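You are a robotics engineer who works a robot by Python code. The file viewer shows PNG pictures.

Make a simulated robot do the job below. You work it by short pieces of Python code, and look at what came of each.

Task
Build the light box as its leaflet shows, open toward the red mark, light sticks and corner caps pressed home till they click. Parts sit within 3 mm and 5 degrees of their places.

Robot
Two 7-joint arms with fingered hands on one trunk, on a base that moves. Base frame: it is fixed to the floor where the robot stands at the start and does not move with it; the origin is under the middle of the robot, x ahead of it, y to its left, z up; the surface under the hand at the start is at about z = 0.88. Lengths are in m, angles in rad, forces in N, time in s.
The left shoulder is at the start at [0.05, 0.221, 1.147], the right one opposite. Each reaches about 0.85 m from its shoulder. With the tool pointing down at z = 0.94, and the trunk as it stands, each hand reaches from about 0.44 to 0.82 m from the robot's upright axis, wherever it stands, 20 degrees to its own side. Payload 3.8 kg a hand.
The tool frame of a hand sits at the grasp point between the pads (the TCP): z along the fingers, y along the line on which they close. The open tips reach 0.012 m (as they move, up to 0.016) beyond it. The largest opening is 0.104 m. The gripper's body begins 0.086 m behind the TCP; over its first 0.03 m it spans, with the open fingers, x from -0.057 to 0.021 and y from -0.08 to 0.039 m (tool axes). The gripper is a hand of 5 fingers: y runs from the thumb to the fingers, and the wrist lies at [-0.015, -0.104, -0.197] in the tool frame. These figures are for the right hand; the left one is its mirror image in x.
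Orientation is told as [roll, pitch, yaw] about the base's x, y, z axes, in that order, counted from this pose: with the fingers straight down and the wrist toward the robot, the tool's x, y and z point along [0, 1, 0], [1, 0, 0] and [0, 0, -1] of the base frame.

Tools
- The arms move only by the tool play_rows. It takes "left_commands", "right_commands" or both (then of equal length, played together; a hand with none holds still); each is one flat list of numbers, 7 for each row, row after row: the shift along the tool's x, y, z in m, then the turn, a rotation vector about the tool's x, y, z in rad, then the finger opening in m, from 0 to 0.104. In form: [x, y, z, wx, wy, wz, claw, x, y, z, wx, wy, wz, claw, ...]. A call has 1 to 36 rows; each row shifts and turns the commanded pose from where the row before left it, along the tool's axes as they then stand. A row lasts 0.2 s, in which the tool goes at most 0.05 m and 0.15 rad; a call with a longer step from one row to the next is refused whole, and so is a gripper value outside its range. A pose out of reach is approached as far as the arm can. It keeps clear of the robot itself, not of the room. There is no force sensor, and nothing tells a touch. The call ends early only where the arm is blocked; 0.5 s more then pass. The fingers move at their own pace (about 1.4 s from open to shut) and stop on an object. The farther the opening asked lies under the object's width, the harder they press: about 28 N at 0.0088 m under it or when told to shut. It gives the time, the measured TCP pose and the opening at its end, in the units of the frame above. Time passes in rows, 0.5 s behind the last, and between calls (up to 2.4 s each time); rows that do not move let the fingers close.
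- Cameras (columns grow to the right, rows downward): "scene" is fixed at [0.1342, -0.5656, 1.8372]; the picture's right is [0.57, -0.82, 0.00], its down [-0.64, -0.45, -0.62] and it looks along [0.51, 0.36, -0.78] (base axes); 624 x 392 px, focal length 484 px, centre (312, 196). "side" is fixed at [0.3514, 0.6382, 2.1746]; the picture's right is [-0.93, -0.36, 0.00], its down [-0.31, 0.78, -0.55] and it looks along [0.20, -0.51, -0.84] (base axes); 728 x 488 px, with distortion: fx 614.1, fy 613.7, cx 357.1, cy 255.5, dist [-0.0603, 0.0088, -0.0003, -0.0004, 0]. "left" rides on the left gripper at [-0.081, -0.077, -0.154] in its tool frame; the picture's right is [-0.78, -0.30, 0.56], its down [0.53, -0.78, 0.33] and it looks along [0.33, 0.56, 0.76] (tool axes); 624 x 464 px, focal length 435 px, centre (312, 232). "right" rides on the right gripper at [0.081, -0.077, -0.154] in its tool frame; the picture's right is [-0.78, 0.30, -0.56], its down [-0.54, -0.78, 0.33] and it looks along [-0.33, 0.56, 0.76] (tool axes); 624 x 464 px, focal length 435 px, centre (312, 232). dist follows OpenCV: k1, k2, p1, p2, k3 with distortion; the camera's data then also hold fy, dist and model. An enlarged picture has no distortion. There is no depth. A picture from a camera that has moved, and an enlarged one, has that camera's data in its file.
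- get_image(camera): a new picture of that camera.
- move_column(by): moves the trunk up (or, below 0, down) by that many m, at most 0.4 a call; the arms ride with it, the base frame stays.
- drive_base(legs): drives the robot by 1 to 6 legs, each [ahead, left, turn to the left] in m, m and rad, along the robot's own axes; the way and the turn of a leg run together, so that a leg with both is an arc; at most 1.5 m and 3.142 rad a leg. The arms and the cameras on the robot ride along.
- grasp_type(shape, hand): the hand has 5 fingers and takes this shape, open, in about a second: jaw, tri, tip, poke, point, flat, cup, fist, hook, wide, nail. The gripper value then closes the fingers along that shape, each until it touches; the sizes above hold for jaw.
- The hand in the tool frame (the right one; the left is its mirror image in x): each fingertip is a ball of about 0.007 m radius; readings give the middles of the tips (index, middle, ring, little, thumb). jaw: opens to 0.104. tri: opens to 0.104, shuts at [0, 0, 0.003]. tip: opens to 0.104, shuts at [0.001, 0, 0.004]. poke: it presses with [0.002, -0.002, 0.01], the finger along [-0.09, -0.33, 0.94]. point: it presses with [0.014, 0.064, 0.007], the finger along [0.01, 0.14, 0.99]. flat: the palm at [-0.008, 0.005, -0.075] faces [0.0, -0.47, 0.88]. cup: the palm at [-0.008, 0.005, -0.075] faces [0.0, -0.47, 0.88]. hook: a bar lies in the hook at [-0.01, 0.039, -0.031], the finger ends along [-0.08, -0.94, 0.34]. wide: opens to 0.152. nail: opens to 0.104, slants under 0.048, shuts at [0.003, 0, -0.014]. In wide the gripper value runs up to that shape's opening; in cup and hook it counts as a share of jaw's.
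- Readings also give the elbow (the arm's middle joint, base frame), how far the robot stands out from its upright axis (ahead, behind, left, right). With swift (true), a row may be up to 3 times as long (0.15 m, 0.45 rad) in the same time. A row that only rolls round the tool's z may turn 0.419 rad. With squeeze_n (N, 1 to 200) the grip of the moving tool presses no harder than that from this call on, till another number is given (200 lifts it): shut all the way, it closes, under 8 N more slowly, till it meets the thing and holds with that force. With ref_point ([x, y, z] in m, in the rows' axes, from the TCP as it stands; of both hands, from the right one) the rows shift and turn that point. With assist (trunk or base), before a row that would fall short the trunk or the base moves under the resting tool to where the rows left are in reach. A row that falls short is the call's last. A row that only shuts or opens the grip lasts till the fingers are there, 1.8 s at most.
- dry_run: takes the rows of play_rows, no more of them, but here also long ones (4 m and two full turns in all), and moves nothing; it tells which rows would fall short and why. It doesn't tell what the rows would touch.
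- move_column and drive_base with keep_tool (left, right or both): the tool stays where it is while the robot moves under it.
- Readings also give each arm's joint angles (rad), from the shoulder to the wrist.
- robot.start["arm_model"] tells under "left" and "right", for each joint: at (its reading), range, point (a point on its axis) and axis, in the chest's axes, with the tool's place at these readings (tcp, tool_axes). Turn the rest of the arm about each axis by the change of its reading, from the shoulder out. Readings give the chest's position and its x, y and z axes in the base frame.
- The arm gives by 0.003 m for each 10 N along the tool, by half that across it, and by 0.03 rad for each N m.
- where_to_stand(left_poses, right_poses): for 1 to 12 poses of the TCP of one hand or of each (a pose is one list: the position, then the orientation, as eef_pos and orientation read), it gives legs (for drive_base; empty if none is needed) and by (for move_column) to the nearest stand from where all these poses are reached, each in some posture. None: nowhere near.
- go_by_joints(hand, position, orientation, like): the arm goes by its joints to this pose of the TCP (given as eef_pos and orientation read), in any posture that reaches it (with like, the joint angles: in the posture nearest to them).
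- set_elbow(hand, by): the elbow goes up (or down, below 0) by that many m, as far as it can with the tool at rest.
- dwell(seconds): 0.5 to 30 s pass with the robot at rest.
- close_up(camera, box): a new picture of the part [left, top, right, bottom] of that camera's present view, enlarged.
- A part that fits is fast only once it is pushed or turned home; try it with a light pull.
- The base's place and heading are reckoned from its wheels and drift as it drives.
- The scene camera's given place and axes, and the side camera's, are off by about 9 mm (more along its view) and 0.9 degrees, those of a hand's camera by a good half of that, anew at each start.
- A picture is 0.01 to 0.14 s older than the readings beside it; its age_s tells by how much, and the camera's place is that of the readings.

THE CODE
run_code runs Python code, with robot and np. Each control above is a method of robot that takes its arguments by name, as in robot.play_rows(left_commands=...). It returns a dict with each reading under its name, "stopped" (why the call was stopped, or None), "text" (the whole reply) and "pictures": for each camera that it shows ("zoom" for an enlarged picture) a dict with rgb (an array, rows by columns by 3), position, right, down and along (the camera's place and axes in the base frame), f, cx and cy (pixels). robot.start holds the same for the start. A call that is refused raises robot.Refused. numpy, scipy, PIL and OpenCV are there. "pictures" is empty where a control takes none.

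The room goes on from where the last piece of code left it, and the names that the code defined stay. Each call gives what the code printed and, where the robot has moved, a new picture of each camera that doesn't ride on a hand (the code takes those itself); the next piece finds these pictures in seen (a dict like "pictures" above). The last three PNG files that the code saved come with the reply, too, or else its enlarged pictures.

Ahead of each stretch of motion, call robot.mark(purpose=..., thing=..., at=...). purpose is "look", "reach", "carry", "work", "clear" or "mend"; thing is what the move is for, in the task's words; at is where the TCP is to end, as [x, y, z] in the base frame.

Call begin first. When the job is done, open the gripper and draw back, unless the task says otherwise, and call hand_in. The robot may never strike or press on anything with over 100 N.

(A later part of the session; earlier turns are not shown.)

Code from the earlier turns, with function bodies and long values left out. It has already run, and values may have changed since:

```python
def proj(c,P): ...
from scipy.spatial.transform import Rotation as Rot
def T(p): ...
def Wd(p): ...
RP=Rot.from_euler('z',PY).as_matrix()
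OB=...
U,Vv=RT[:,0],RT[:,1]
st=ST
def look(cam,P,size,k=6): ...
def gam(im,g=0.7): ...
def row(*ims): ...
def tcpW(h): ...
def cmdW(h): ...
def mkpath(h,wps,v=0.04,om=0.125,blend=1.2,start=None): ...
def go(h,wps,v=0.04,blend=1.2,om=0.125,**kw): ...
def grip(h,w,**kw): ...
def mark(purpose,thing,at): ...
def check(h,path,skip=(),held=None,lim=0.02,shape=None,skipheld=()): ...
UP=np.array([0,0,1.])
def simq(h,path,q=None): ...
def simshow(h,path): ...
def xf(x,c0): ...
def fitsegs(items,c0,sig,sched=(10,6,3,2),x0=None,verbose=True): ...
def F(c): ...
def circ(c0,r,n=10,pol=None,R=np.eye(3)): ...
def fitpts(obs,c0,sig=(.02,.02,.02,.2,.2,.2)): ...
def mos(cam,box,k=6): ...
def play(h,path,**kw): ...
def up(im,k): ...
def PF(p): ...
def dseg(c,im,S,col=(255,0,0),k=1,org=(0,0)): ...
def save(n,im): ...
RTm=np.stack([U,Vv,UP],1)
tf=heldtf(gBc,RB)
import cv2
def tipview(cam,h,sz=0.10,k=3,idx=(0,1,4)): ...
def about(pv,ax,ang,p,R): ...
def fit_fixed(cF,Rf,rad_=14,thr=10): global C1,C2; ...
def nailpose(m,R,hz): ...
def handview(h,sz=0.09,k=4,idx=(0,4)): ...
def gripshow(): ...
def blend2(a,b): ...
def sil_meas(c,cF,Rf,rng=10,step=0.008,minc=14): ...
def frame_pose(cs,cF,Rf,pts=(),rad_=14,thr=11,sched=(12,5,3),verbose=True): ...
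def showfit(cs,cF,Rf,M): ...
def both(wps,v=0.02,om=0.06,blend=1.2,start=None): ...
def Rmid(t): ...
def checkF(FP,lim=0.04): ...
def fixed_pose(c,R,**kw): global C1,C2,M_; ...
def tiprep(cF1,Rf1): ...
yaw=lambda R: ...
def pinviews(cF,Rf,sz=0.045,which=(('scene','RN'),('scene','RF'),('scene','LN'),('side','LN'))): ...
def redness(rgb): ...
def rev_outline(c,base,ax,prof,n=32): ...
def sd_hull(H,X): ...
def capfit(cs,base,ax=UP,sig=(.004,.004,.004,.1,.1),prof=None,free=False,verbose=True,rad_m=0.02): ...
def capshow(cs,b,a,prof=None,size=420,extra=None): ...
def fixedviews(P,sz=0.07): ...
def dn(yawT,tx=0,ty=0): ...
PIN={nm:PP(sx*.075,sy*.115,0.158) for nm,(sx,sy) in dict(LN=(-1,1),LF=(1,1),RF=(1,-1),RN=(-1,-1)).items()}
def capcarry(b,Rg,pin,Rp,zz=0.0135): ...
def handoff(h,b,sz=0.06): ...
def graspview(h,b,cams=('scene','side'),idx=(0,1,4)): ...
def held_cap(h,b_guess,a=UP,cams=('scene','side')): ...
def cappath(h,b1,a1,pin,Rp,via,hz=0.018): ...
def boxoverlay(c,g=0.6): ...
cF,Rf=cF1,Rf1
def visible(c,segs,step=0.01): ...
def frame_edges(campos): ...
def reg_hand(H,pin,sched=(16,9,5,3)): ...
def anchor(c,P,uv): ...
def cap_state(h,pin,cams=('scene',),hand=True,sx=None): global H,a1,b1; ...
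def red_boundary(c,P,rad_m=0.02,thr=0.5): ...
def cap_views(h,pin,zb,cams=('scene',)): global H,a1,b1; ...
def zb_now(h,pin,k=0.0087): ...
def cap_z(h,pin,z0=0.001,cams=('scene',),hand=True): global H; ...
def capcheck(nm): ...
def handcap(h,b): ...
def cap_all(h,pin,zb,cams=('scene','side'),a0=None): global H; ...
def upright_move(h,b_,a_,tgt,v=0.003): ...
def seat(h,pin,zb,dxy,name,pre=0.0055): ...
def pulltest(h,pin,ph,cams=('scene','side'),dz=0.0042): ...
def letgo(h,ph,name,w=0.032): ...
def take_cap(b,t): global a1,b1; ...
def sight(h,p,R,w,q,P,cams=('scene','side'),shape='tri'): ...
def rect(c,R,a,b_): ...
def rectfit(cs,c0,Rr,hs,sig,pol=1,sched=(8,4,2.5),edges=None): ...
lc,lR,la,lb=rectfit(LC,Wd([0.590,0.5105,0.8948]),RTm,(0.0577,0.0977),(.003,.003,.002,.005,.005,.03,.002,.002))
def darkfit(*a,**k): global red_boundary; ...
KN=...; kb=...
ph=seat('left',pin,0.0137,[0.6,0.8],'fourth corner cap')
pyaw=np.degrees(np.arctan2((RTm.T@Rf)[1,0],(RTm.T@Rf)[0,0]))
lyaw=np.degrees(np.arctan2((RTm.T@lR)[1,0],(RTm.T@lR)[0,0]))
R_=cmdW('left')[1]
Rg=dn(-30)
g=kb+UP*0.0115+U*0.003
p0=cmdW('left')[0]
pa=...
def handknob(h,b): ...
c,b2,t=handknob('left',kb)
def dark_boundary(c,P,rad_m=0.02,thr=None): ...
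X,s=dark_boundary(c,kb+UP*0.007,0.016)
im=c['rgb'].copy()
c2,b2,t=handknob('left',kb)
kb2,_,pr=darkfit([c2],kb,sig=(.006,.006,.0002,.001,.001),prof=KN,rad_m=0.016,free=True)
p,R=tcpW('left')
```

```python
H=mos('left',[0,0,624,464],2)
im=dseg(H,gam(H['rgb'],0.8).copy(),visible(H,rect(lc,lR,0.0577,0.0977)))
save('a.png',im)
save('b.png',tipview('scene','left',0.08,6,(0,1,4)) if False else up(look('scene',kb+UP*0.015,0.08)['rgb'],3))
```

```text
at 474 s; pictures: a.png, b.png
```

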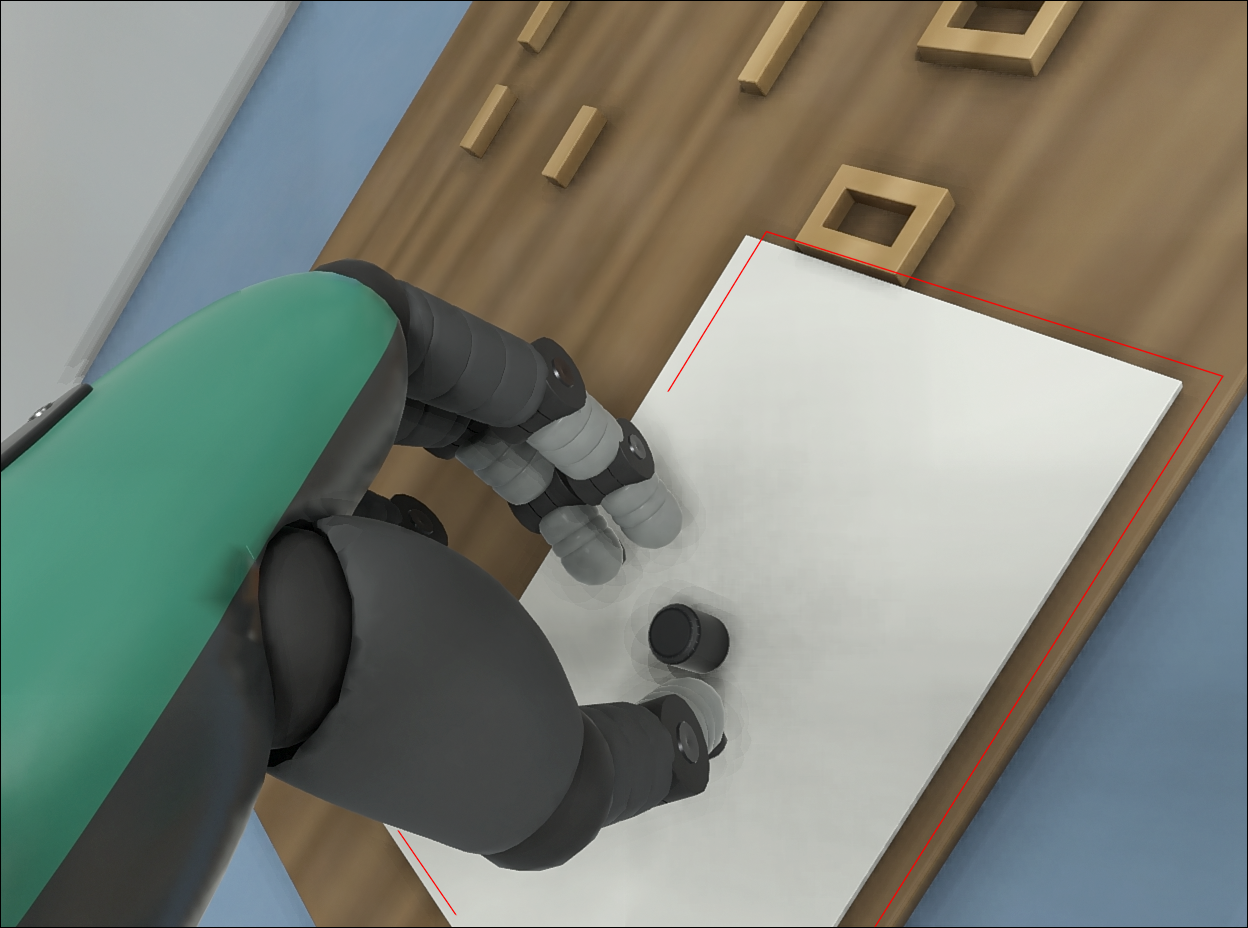

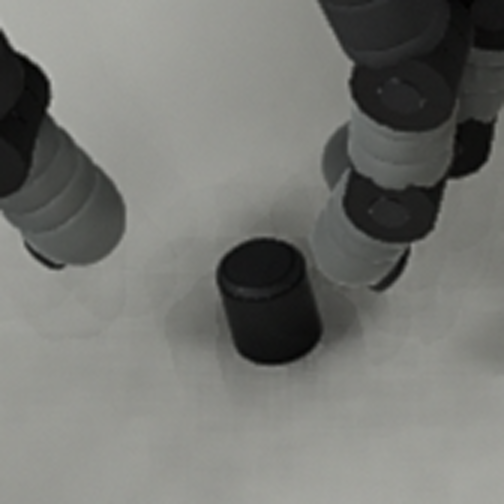

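```python
LA,LB=0.0576,0.0976
def lidpts(c,R): return {'FR':c+R@np.array([LA,-LB,0]),'NR':c+R@np.array([-LA,-LB,0]),'NL':c+R@np.array([-LA,LB,0]),'FL':c+R@np.array([LA,LB,0]),'K':c+R@np.array([0,0,0.0141])}
Q=lidpts(lc,lR); H.pop('_f',None)
x=fitpts([(H,Q['FR'],(746,236)),(H,Q['NR'],(1182,381)),(H,Q['K'],(673,633))],lc,sig=(.01,.01,.01,.01,.01,.02)); print(x[:3]*1000,np.degrees(x[3:]))
S=[(A,B,(lc,1)) for A,B in visible(H,rect(lc,lR,LA,LB))]
x=fitsegs([(H,S)],lc,(.01,.01,.01,.02,.02,.02),sched=(8,4,3),x0=x)
tf=xf(x,lc); im=dseg(H,gam(H['rgb'],0.8).copy(),[(tf(a[0]),tf(a[1])) for a in S]+[(tf(a),tf(b_)) for a,b_ in circ(lc+UP*0.0141,0.005,16)+circ(lc,0.007,16)])
save('a.png',im); p,R=tcpW('left'); t=R.T@(tf(lc)-p); print('lid centre in tool frame',t*1000)
```

```text
res [ 0.3 -0.3 -0.3 -0.1  0.1  0.4] sd [0.26 0.2  0.58 0.32 0.39 0.17]
[6.5356 0.6659 0.6304] [ 0.3883 -0.1273 -0.2343]
fit [6.07 1.72 1.16] [-0.67  0.72 -0.59] sd [0.07 0.36 0.4  0.13 0.44 0.09] [(261, 0.11)]
Traceback (most recent call last):
  File "code298", line 7, in <module>
    tf=xf(x,lc); im=dseg(H,gam(H['rgb'],0.8).copy(),[(tf(a[0]),tf(a[1])) for a in S]+[(tf(a),tf(b_)) for a,b_ in circ(lc+UP*0.0141,0.005,16)+circ(lc,0.007,16)])
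                                                                                                         ^^^^
ValueError: too many values to unpack (expected 2)
at 474 s; pictures: none, as the robot has not moved
```

```python
x=fitpts([(H,Q['FR'],(746,236)),(H,Q['NR'],(1182,381)),(H,Q['K'],(673,633))],lc,sig=(.01,.01,.01,.01,.01,.02))
tf=xf(x,lc); p,R=tcpW('left'); t=R.T@(tf(lc)-p); print('lid centre in tool frame',t*1000)
TK=np.array([0.0015,0.0,0.0137]); print('to do',RTm.T@R@(t-TK)*1000)
c_,im=tipview('scene','left',0.08,4); c_2,im2=tipview('side','left',0.10,3)
save('a.png',row(im,im2)); print(st['left_fingertips'])
```

```text
res [ 0.3 -0.3 -0.3 -0.1  0.1  0.4] sd [0.26 0.2  0.58 0.32 0.39 0.17]
lid centre in tool frame [ 4.1981  1.0612 30.979 ]
to do [  2.3046   1.7868 -17.2762]
[[-0.0073, 0.0212, 0.0045], [0.0077, 0.0211, 0.0044], [0.0243, -0.0069, -0.0552], [0.036, -0.0078, -0.0621], [0.0001, -0.0232, 0.0029]]
at 474 s; pictures: a.png
```

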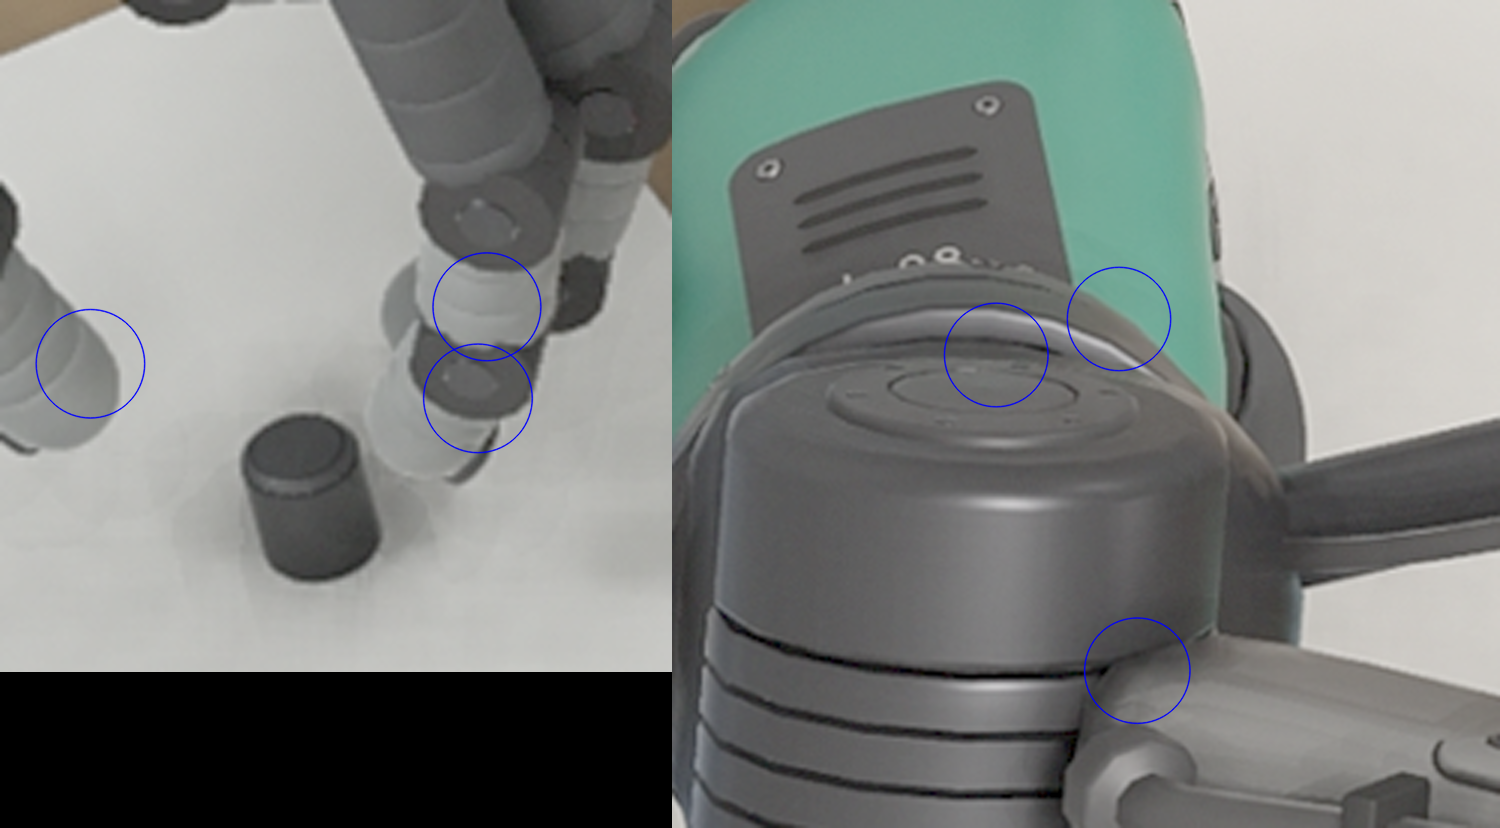

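```python
TK=np.array([0.0015,0.0,0.0130]); p,R=cmdW('left'); g=p+R@(t-TK)
go('left',[(g+UP*0.010,None,None,0.006),(g,None,None,0.005)],blend=0.6)
H=mos('left',[0,0,624,464],2); save('a.png',gam(H['rgb'],0.8))
c_,im=tipview('scene','left',0.08,4); save('b.png',im)
```

```text
t 474.9 cmdT [0.5954 0.5126 0.909 ] meas-cmd [-1.4  1.   0.6] [-0.22 -0.11  0.31] w 0.0288 q [ 1.92  2.16 -2.13  1.31  2.13 -0.95 -1.27] elbowT [0.22 0.41 1.21]
at 475 s; pictures: scene, side, a.png, b.png
```

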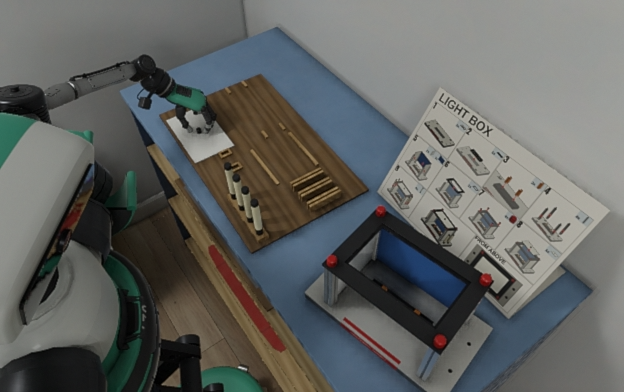

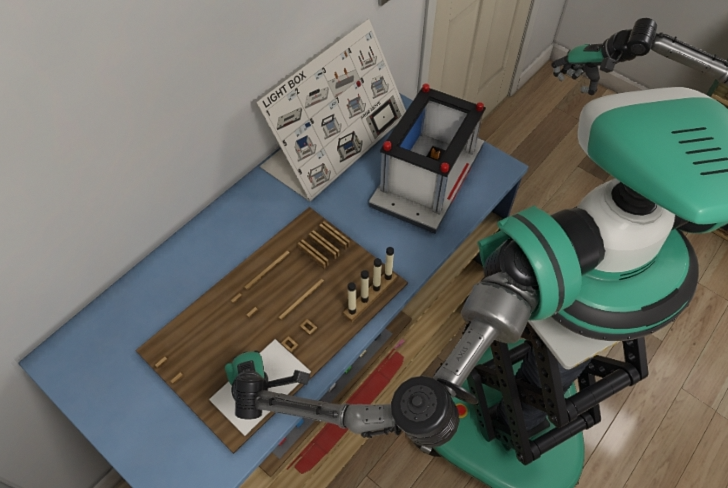

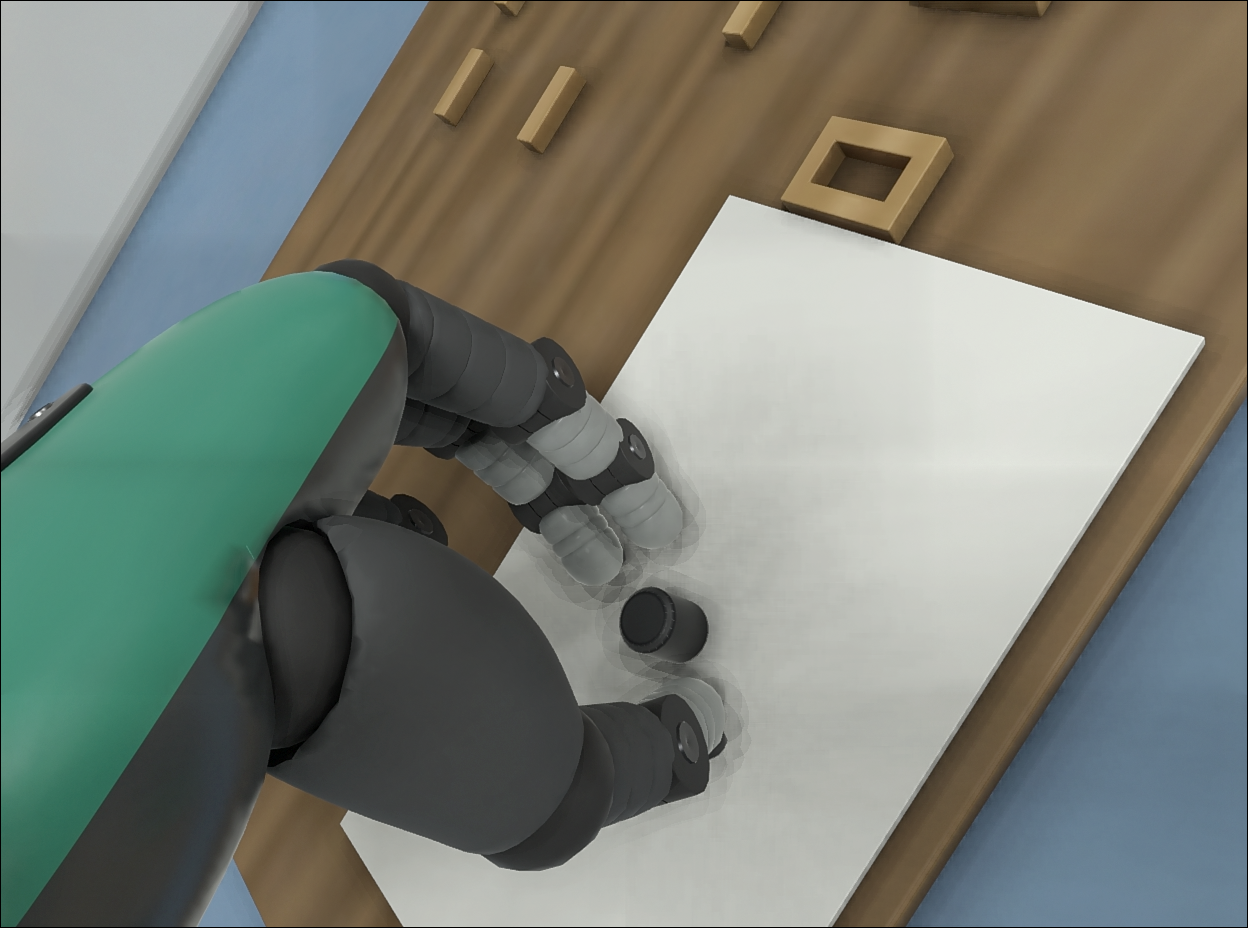

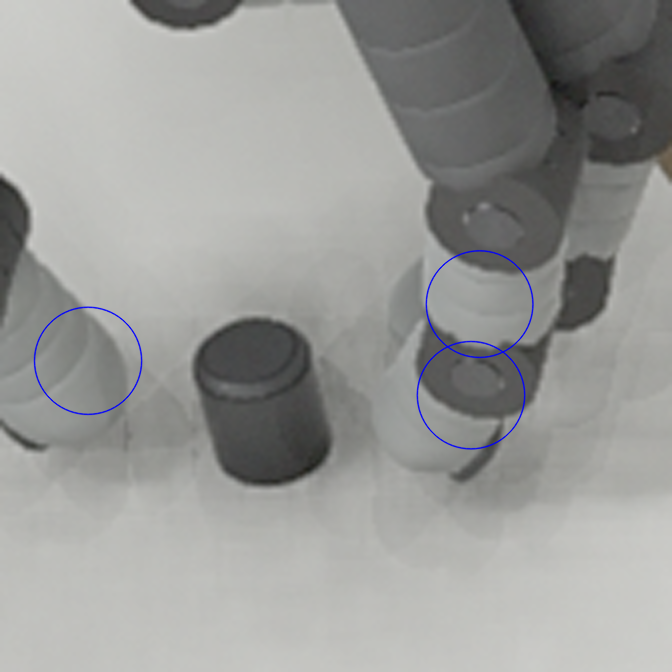

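```python
x=fitpts([(H,Q['FR'],(729.5,195.5)),(H,Q['NR'],(1204,337)),(H,Q['FL'],(341,824)),(H,Q['K'],(643,619))],lc,sig=(.01,.01,.01,.02,.02,.02)); print(x[:3]*1000,np.degrees(x[3:]))
tf=xf(x,lc); p,R=tcpW('left'); t=R.T@(tf(lc)-p); print('lid centre in tool frame',t*1000,'to do',RTm.T@R@(t-TK)*1000)
RL0=R.T@Rot.from_rotvec(x[3:]).as_matrix()@lR
```

```text
res [ 0.6 -0.3 -0.5 -0.5 -0.5 -0.3  0.5  1.1] sd [0.14 0.16 0.27 0.17 0.24 0.1 ]
[5.6531 1.3873 0.8293] [ 0.0869  0.6422 -0.5513]
lid centre in tool frame [ 0.7249 -1.1575 12.9187] to do [-1.3898 -0.0977  0.0784]
at 475 s; pictures: none, as the robot has not moved
```

```python
grip('left',0.0005,squeeze_n=16); print(st['left_fingertips'])
H=mos('left',[0,0,624,464],2); c_,im=tipview('scene','left',0.08,4)
LC=fixedviews(lc,0.28); m=rectfit(LC,lc,lR,(la,lb),(.003,.003,.002,.03,.03,.03,1e-5,1e-5),sched=(12,6,3))
save('a.png',gam(H['rgb'],0.8)); save('b.png',im)
```

```text
t 476.4 cmdT [0.5954 0.5126 0.909 ] meas-cmd [-1.6  1.3  0.4] [-0.21 -0.13  0.32] w 0.0053 q [ 1.92  2.16 -2.13  1.31  2.13 -0.95 -1.27] elbowT [0.21 0.42 1.21]
[[-0.0094, 0.0077, 0.0032], [0.0086, 0.0079, 0.0037], [0.0256, -0.0064, -0.0592], [0.036, -0.0076, -0.0644], [0.0004, -0.0121, 0.0031]]
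rect [-0.08  0.42  0.07] [-0.06 -0.09  0.38] size [116.36 195.71] [(127, 0.1), (128, 0.07)]
at 476 s; pictures: scene, side, a.png, b.png
```

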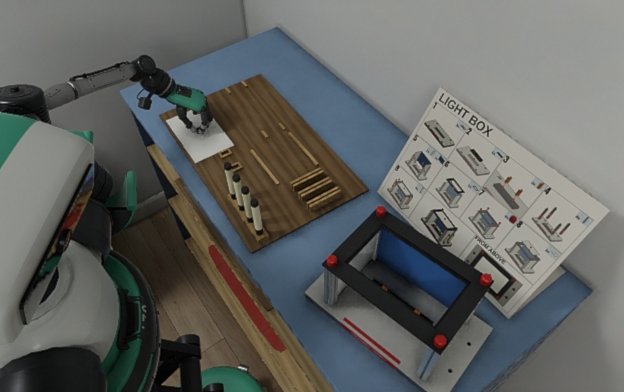

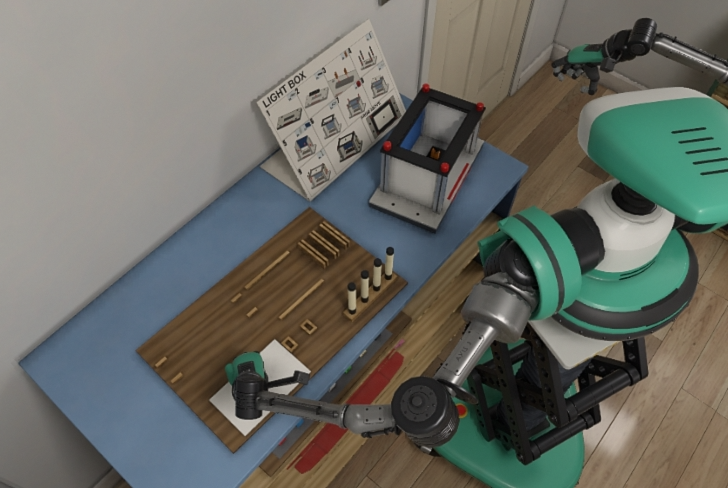

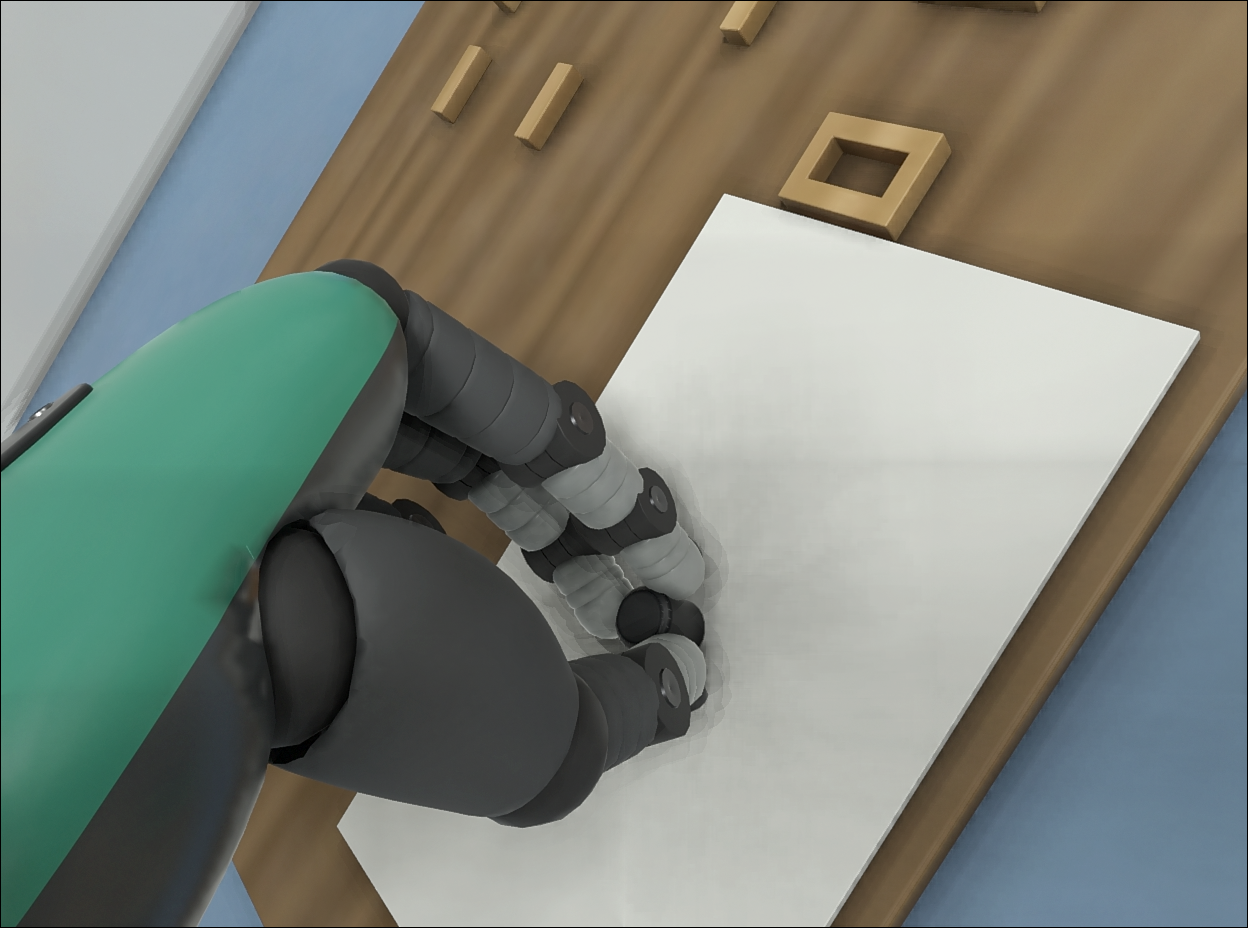

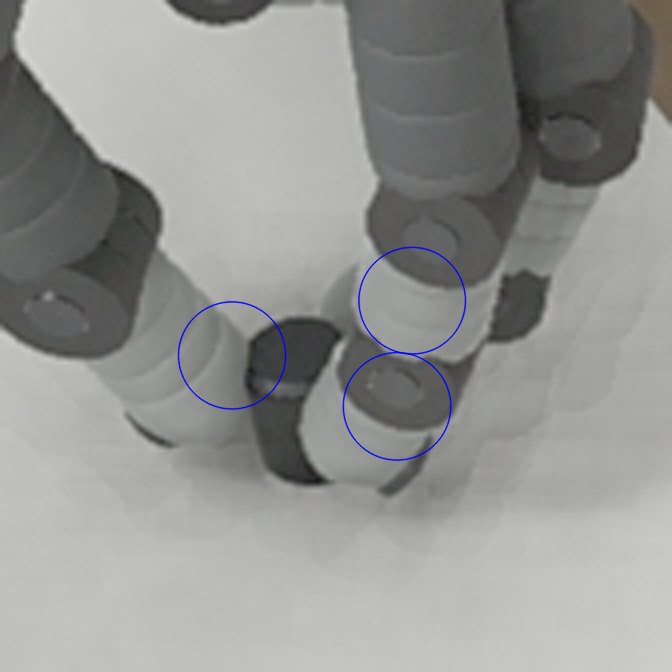

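```python
lid1=(m[0].copy(),m[1].copy()); G1=cmdW('left')
mark('carry','lid',cF+UP*0.013)
go('left',[(G1[0]+UP*0.020,None,None,0.006)],blend=0.7); print(st['left_fingertips'])
LC=fixedviews(lc+UP*0.02,0.28); m=rectfit(LC,lid1[0]+UP*0.0195,lid1[1],(la,lb),(.003,.003,.003,.06,.06,.05,1e-5,1e-5),sched=(25,12,6,3))
save('a.png',row(*[dseg(c,c['rgb'].copy(),rect(*m)) for c in LC]))
FC=fixedviews(cF,0.30)
save('b.png',row(*[gam(c['rgb'],0.45) for c in FC]))
```

```text
t 477.8 cmdT [0.5954 0.5126 0.929 ] meas-cmd [-2.1  0.9 -0.8] [-0.19 -0.14  0.26] w 0.0034 q [ 1.87  2.18 -2.05  1.34  2.11 -0.98 -1.23] elbowT [0.21 0.42 1.22]
[[-0.0085, 0.0071, 0.0046], [0.0075, 0.0085, 0.0052], [0.0256, -0.0051, -0.066], [0.0361, -0.0052, -0.0712], [-0.0006, -0.0114, 0.0026]]
rect [-1.8  -0.68 -1.35] [0.32 3.69 2.93] size [116.36 195.72] [(134, 0.35), (134, 0.54)]
at 478 s; pictures: scene, side, a.png, b.png
```

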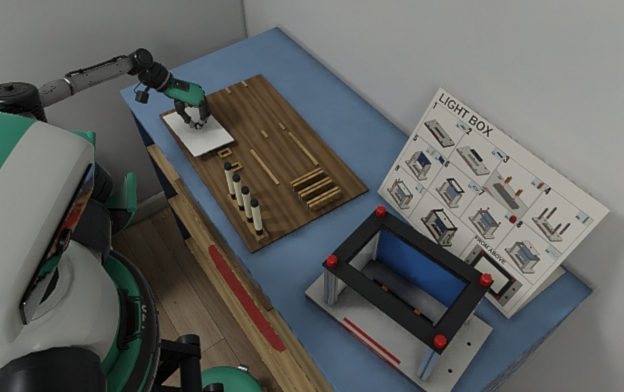

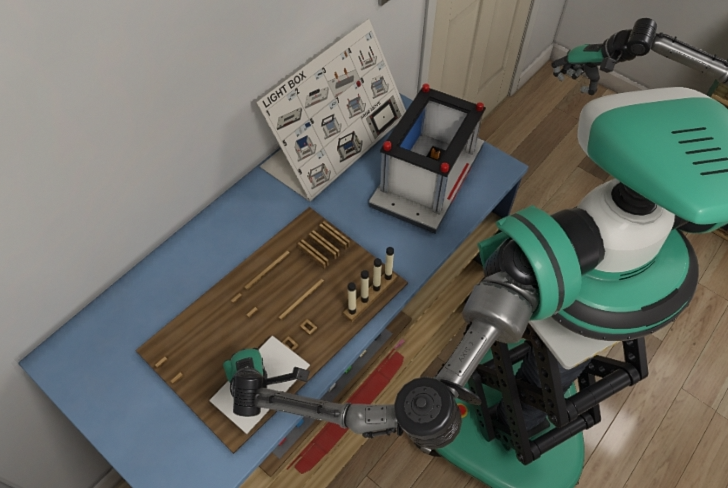

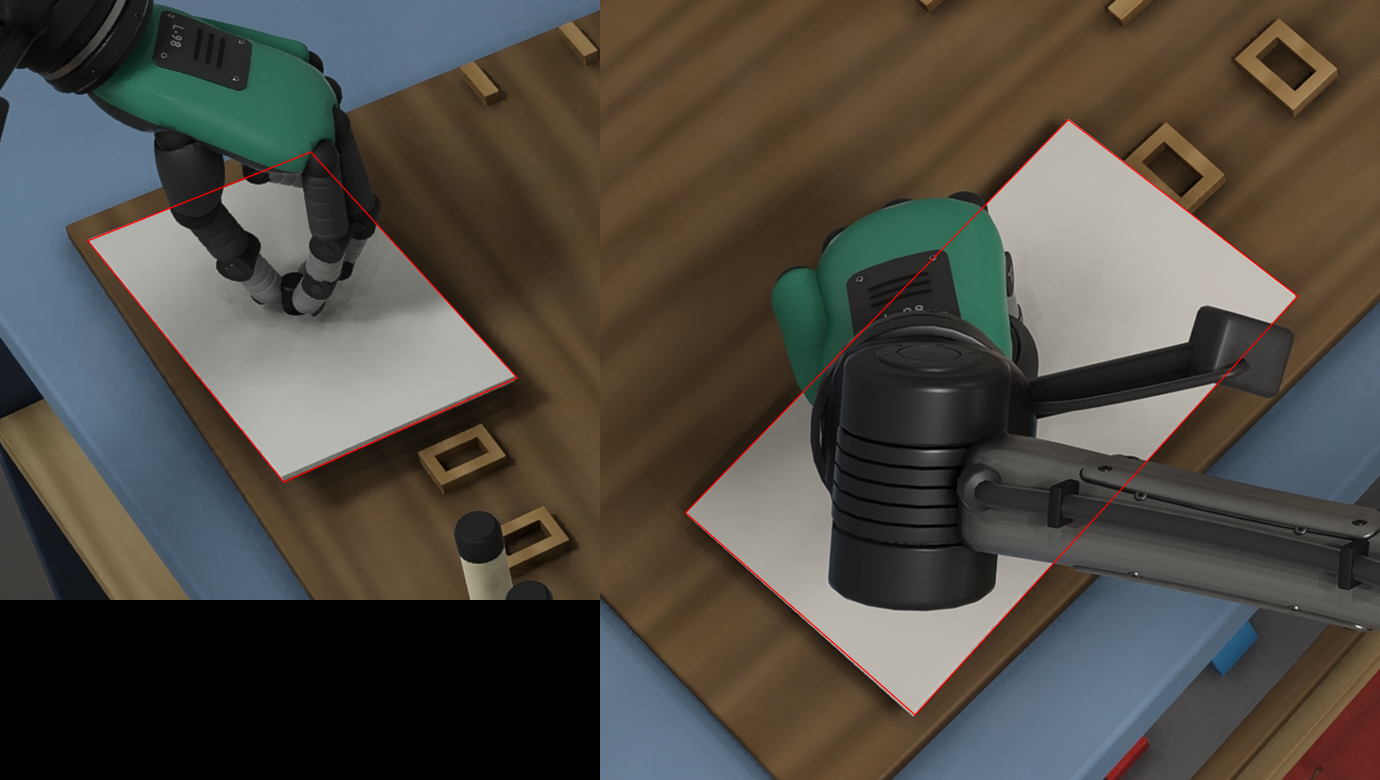

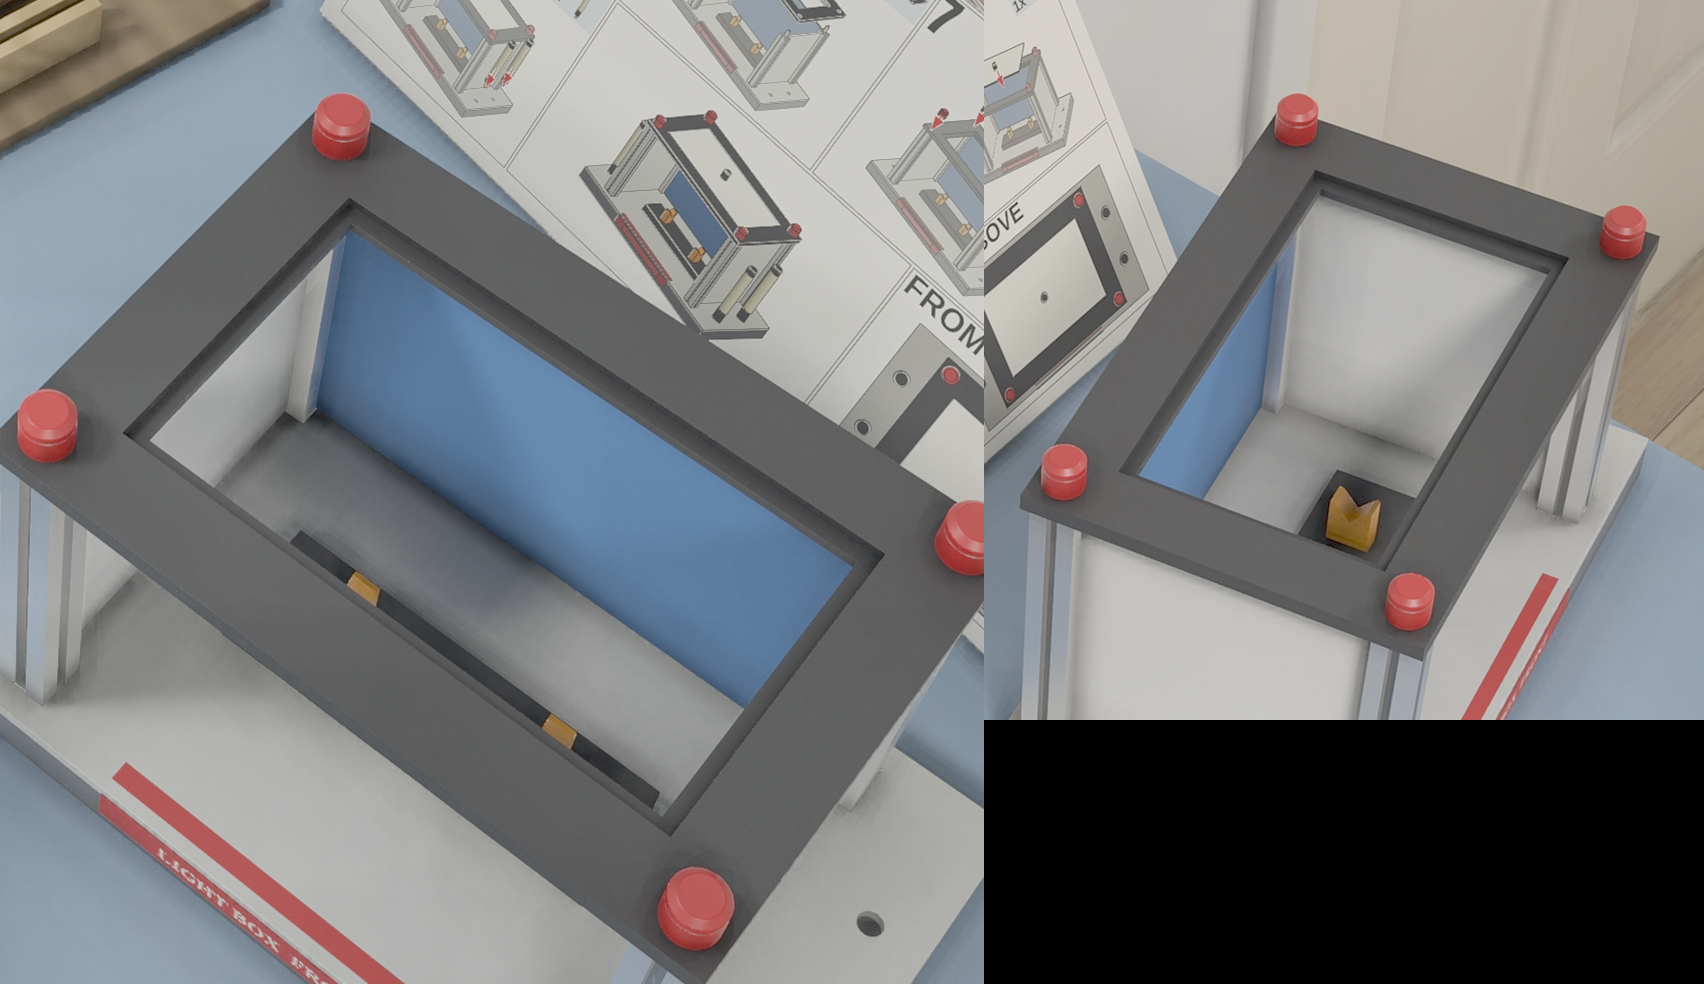

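```python
H=mos('left',[0,0,624,464],2); c_,im=tipview('scene','left',0.08,4); ch=look('left',m[0]+UP*0.007,0.07,5)
save('a.png',gam(H['rgb'],0.8)); save('b.png',row(im,gam(ch['rgb'],0.6)))
rc=rectfit(FC,cF,Rf,(0.058,0.098),(.001,.001,.0005,.003,.003,.01,.002,.002),pol=-1,sched=(5,3,2)); print(PF(rc[0]), np.degrees(Rot.from_matrix(RP.T@rc[1]).as_rotvec()))
save('c.png',row(*[dseg(c,gam(c['rgb'],0.45).copy(),rect(*rc)) for c in FC]))
```

```text
rect [ 0.19 -0.15 -0.25] [0.07 0.03 0.15] size [116.68 196.94] [(160, 0.21), (160, 0.26)]
[  0.09   0.3  157.6 ] [ 0.0161 -0.0786 -0.0516]
at 478 s; pictures: a.png, b.png, c.png
```

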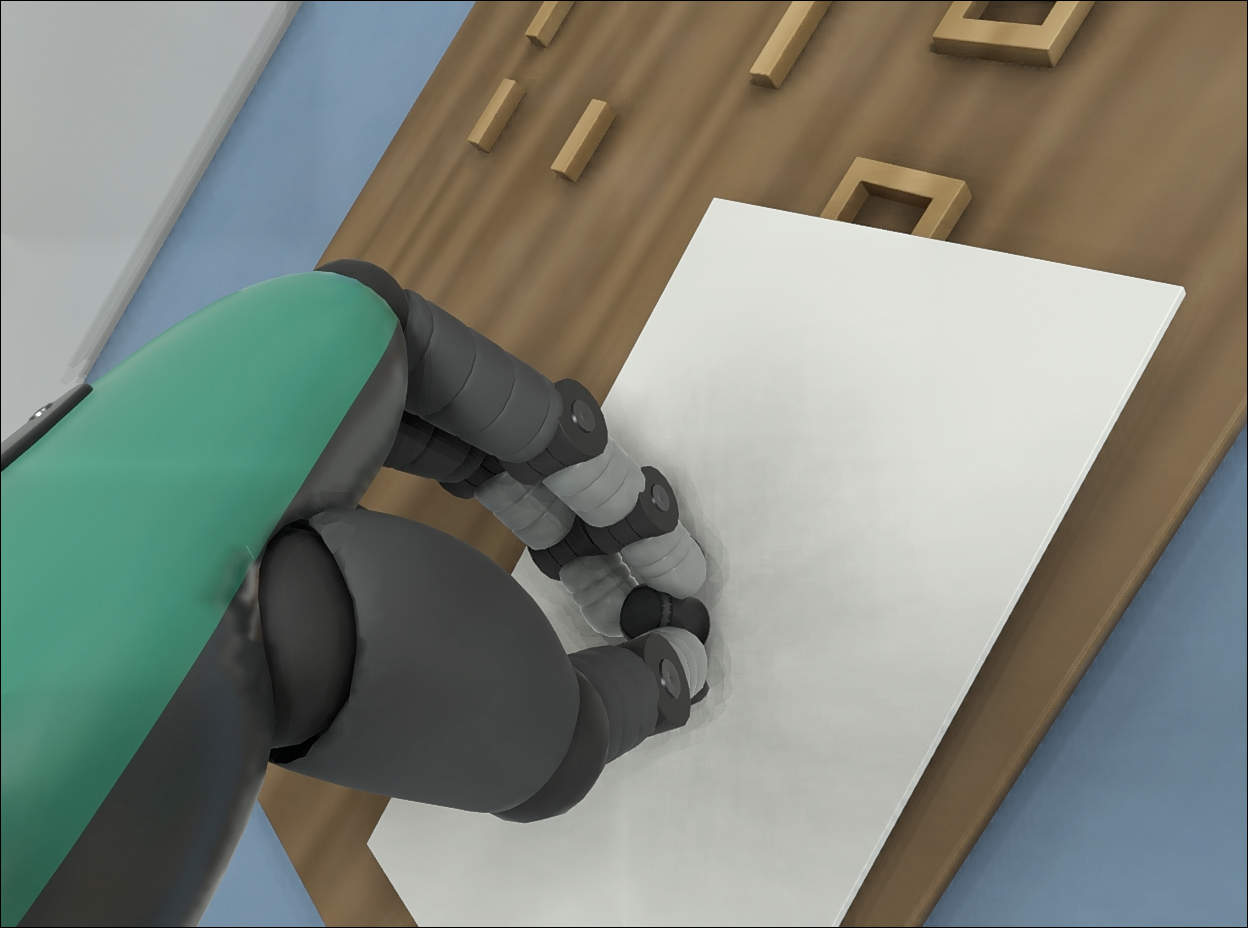

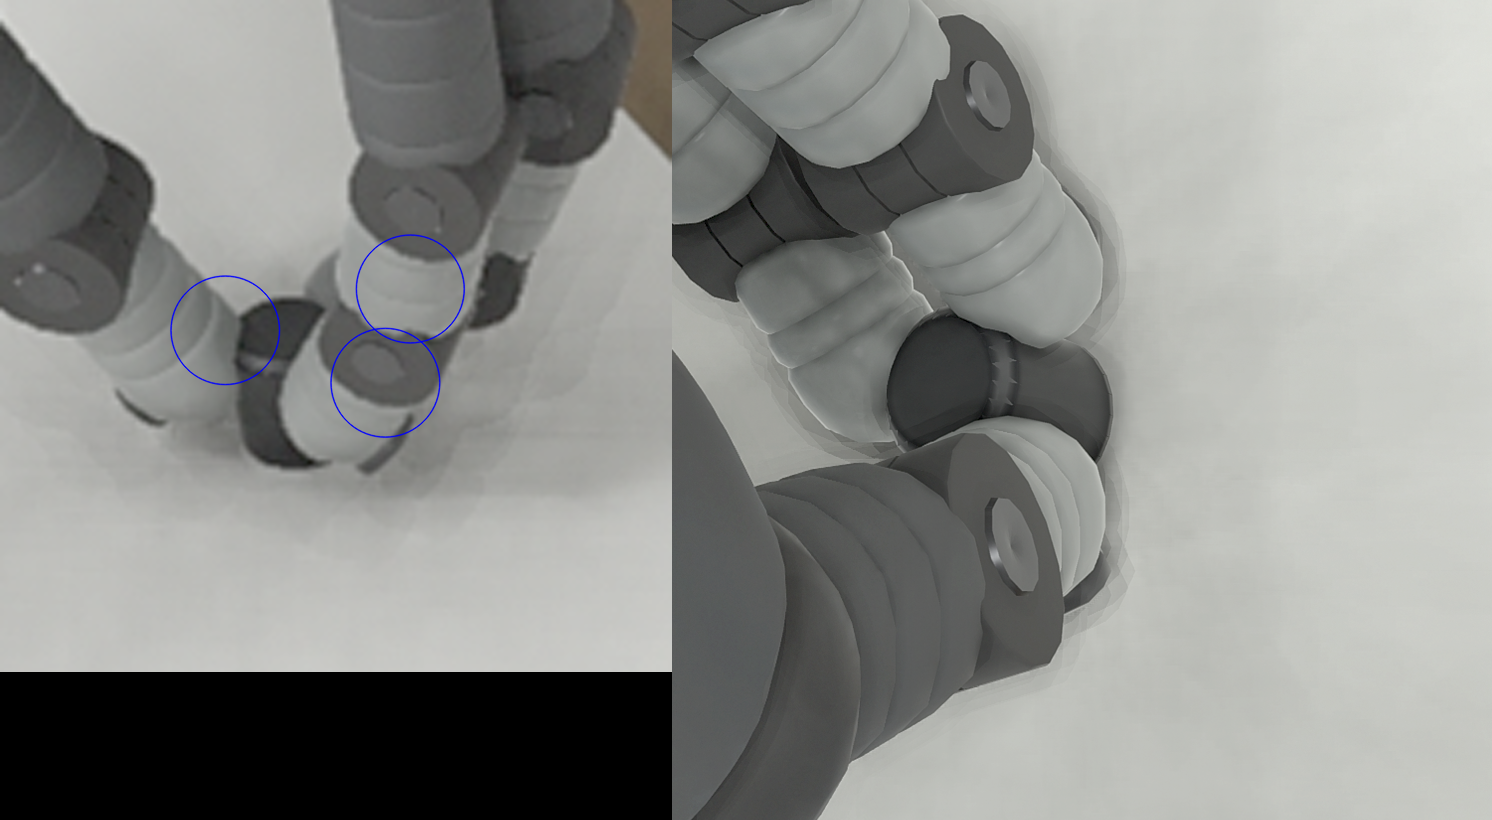

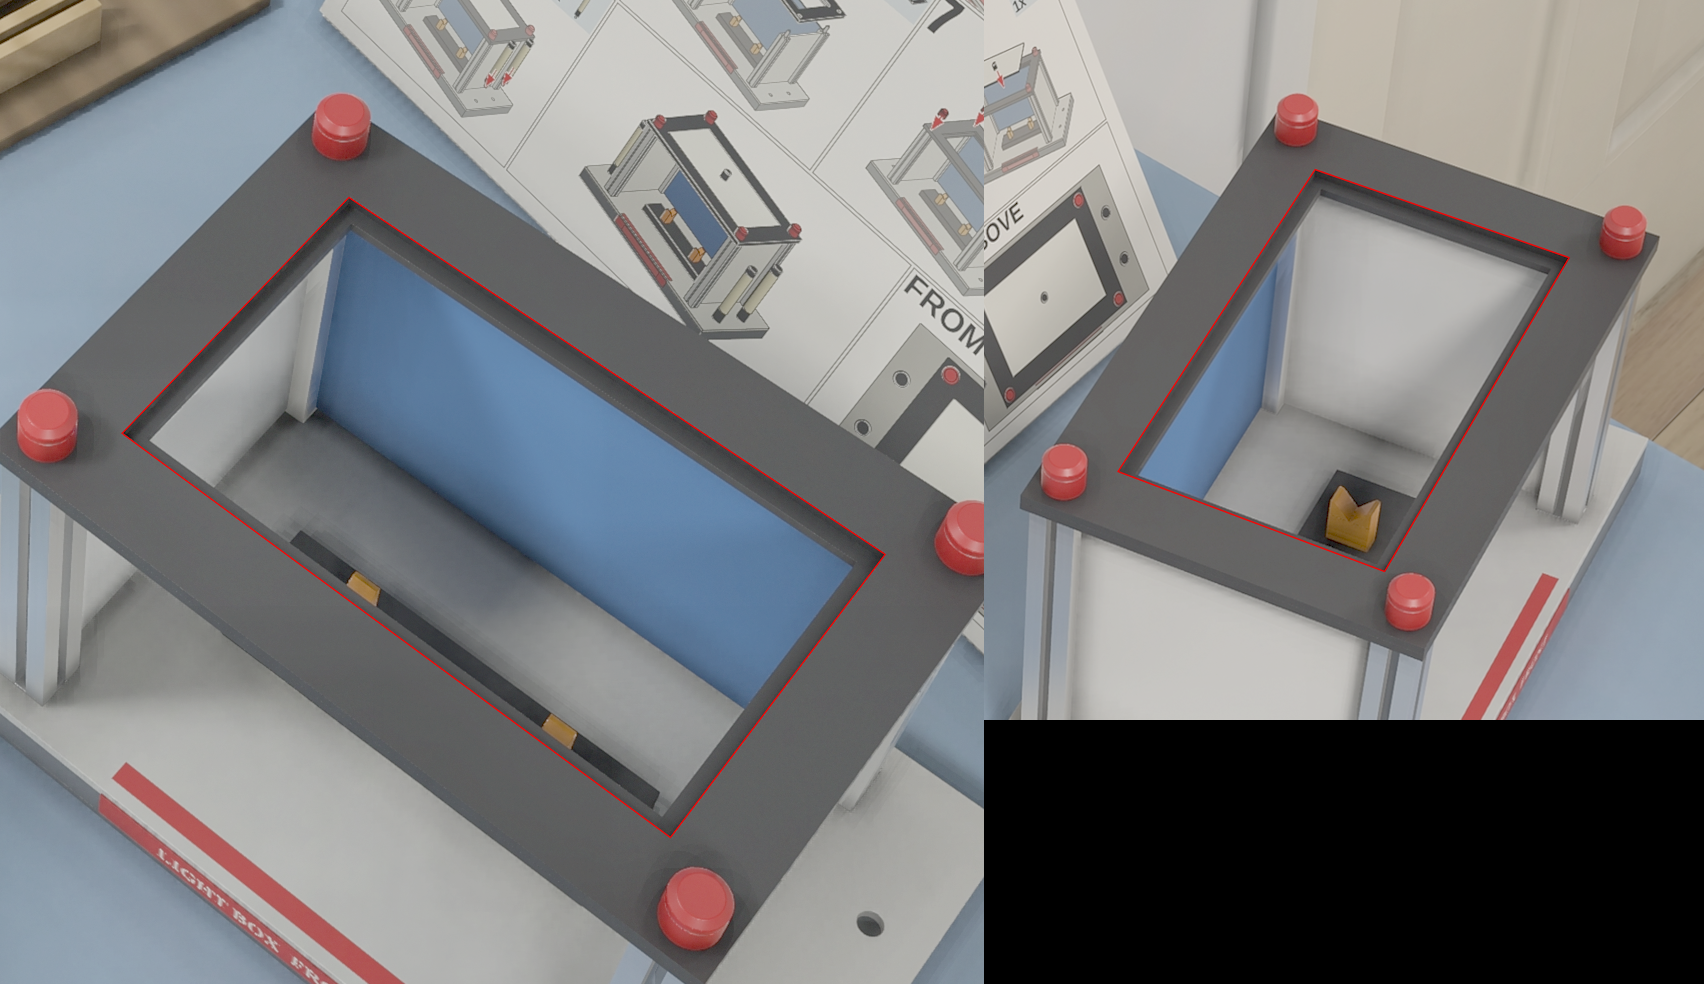

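```python
def corner(c,u,win=9):
    g=c['rgb'].astype(np.float32).mean(2); a=np.array([[u]],np.float32)
    return cv2.cornerSubPix(g,a,(win,win),(-1,-1),(3,50,0.01))[0,0].astype(float)
LU={'FR':(714,198),'NR':(1183,287),'FL':(367,844)}
def lid_in_hand(H,LU,show=True):
    p,R=tcpW('left'); c0=p+R@np.array([0.001,0,0.0135]); R0_=R@RL0; Q=lidpts(c0,R0_); H.pop('_f',None)
    for k in LU: LU[k]=corner(H,LU[k],14); LU[k]=corner(H,LU[k],6)
    x=fitpts([(H,Q[k],LU[k]) for k in LU],c0,sig=(.003,.003,.003,.2,.2,.2)); t=R.T@(c0+x[:3]-p); Rl=R.T@Rot.from_rotvec(x[3:]).as_matrix()@R0_
    print('lid in hand',(t*1000).round(1),'turn (tool axes)',np.degrees(Rot.from_matrix(Rl@RL0.T).as_rotvec()).round(1),{k:v.round(1) for k,v in LU.items()}); return t,Rl
t1,Rl1=lid_in_hand(H,LU)
p,R=cmdW('left')
go('left',[(p+UP*0.012+U*0.01,None,None,0.012),(p+UP*0.025+U*0.06-Vv*0.02,None,None,0.02)],blend=1.0); print(st['left_fingertips'])
H=mos('left',[0,0,624,464],2); t2,Rl2=lid_in_hand(H,LU); save('a.png',gam(H['rgb'],0.8))
```

```text
res [ 0.1 -0.1 -0.1  0.1  0.   0.1] sd [0.28 1.72 2.3  0.22 2.04 0.87]
lid in hand [-1.1 -0.5 12.9] turn (tool axes) [ 1.9 -3.  -3.3] {'FR': array([713.9, 196.9]), 'NR': array([1182.8,  286.3]), 'FL': array([365.9, 843.3])}
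t 479.4 cmdT [0.6554 0.4926 0.954 ] meas-cmd [-0.5  1.   0.4] [-0.2  -0.11  0.35] w 0.0036 q [ 1.87  2.02 -2.03  1.3   2.11 -0.96 -1.12] elbowT [0.25 0.42 1.23]
[[-0.0085, 0.0071, 0.0046], [0.0075, 0.0085, 0.0052], [0.0256, -0.0051, -0.066], [0.0361, -0.0052, -0.0712], [-0.0006, -0.0114, 0.0026]]
res [ 0.3 -0.3 -0.2  0.1  0.   0.2] sd [0.29 1.77 2.32 0.24 2.09 0.89]
lid in hand [-1.  -0.3 12.9] turn (tool axes) [ 1.3 -2.7 -4.1] {'FR': array([706.1, 197.2]), 'NR': array([1175.3,  281.4]), 'FL': array([364.7, 848.5])}
at 479 s; pictures: scene, side, a.png
```

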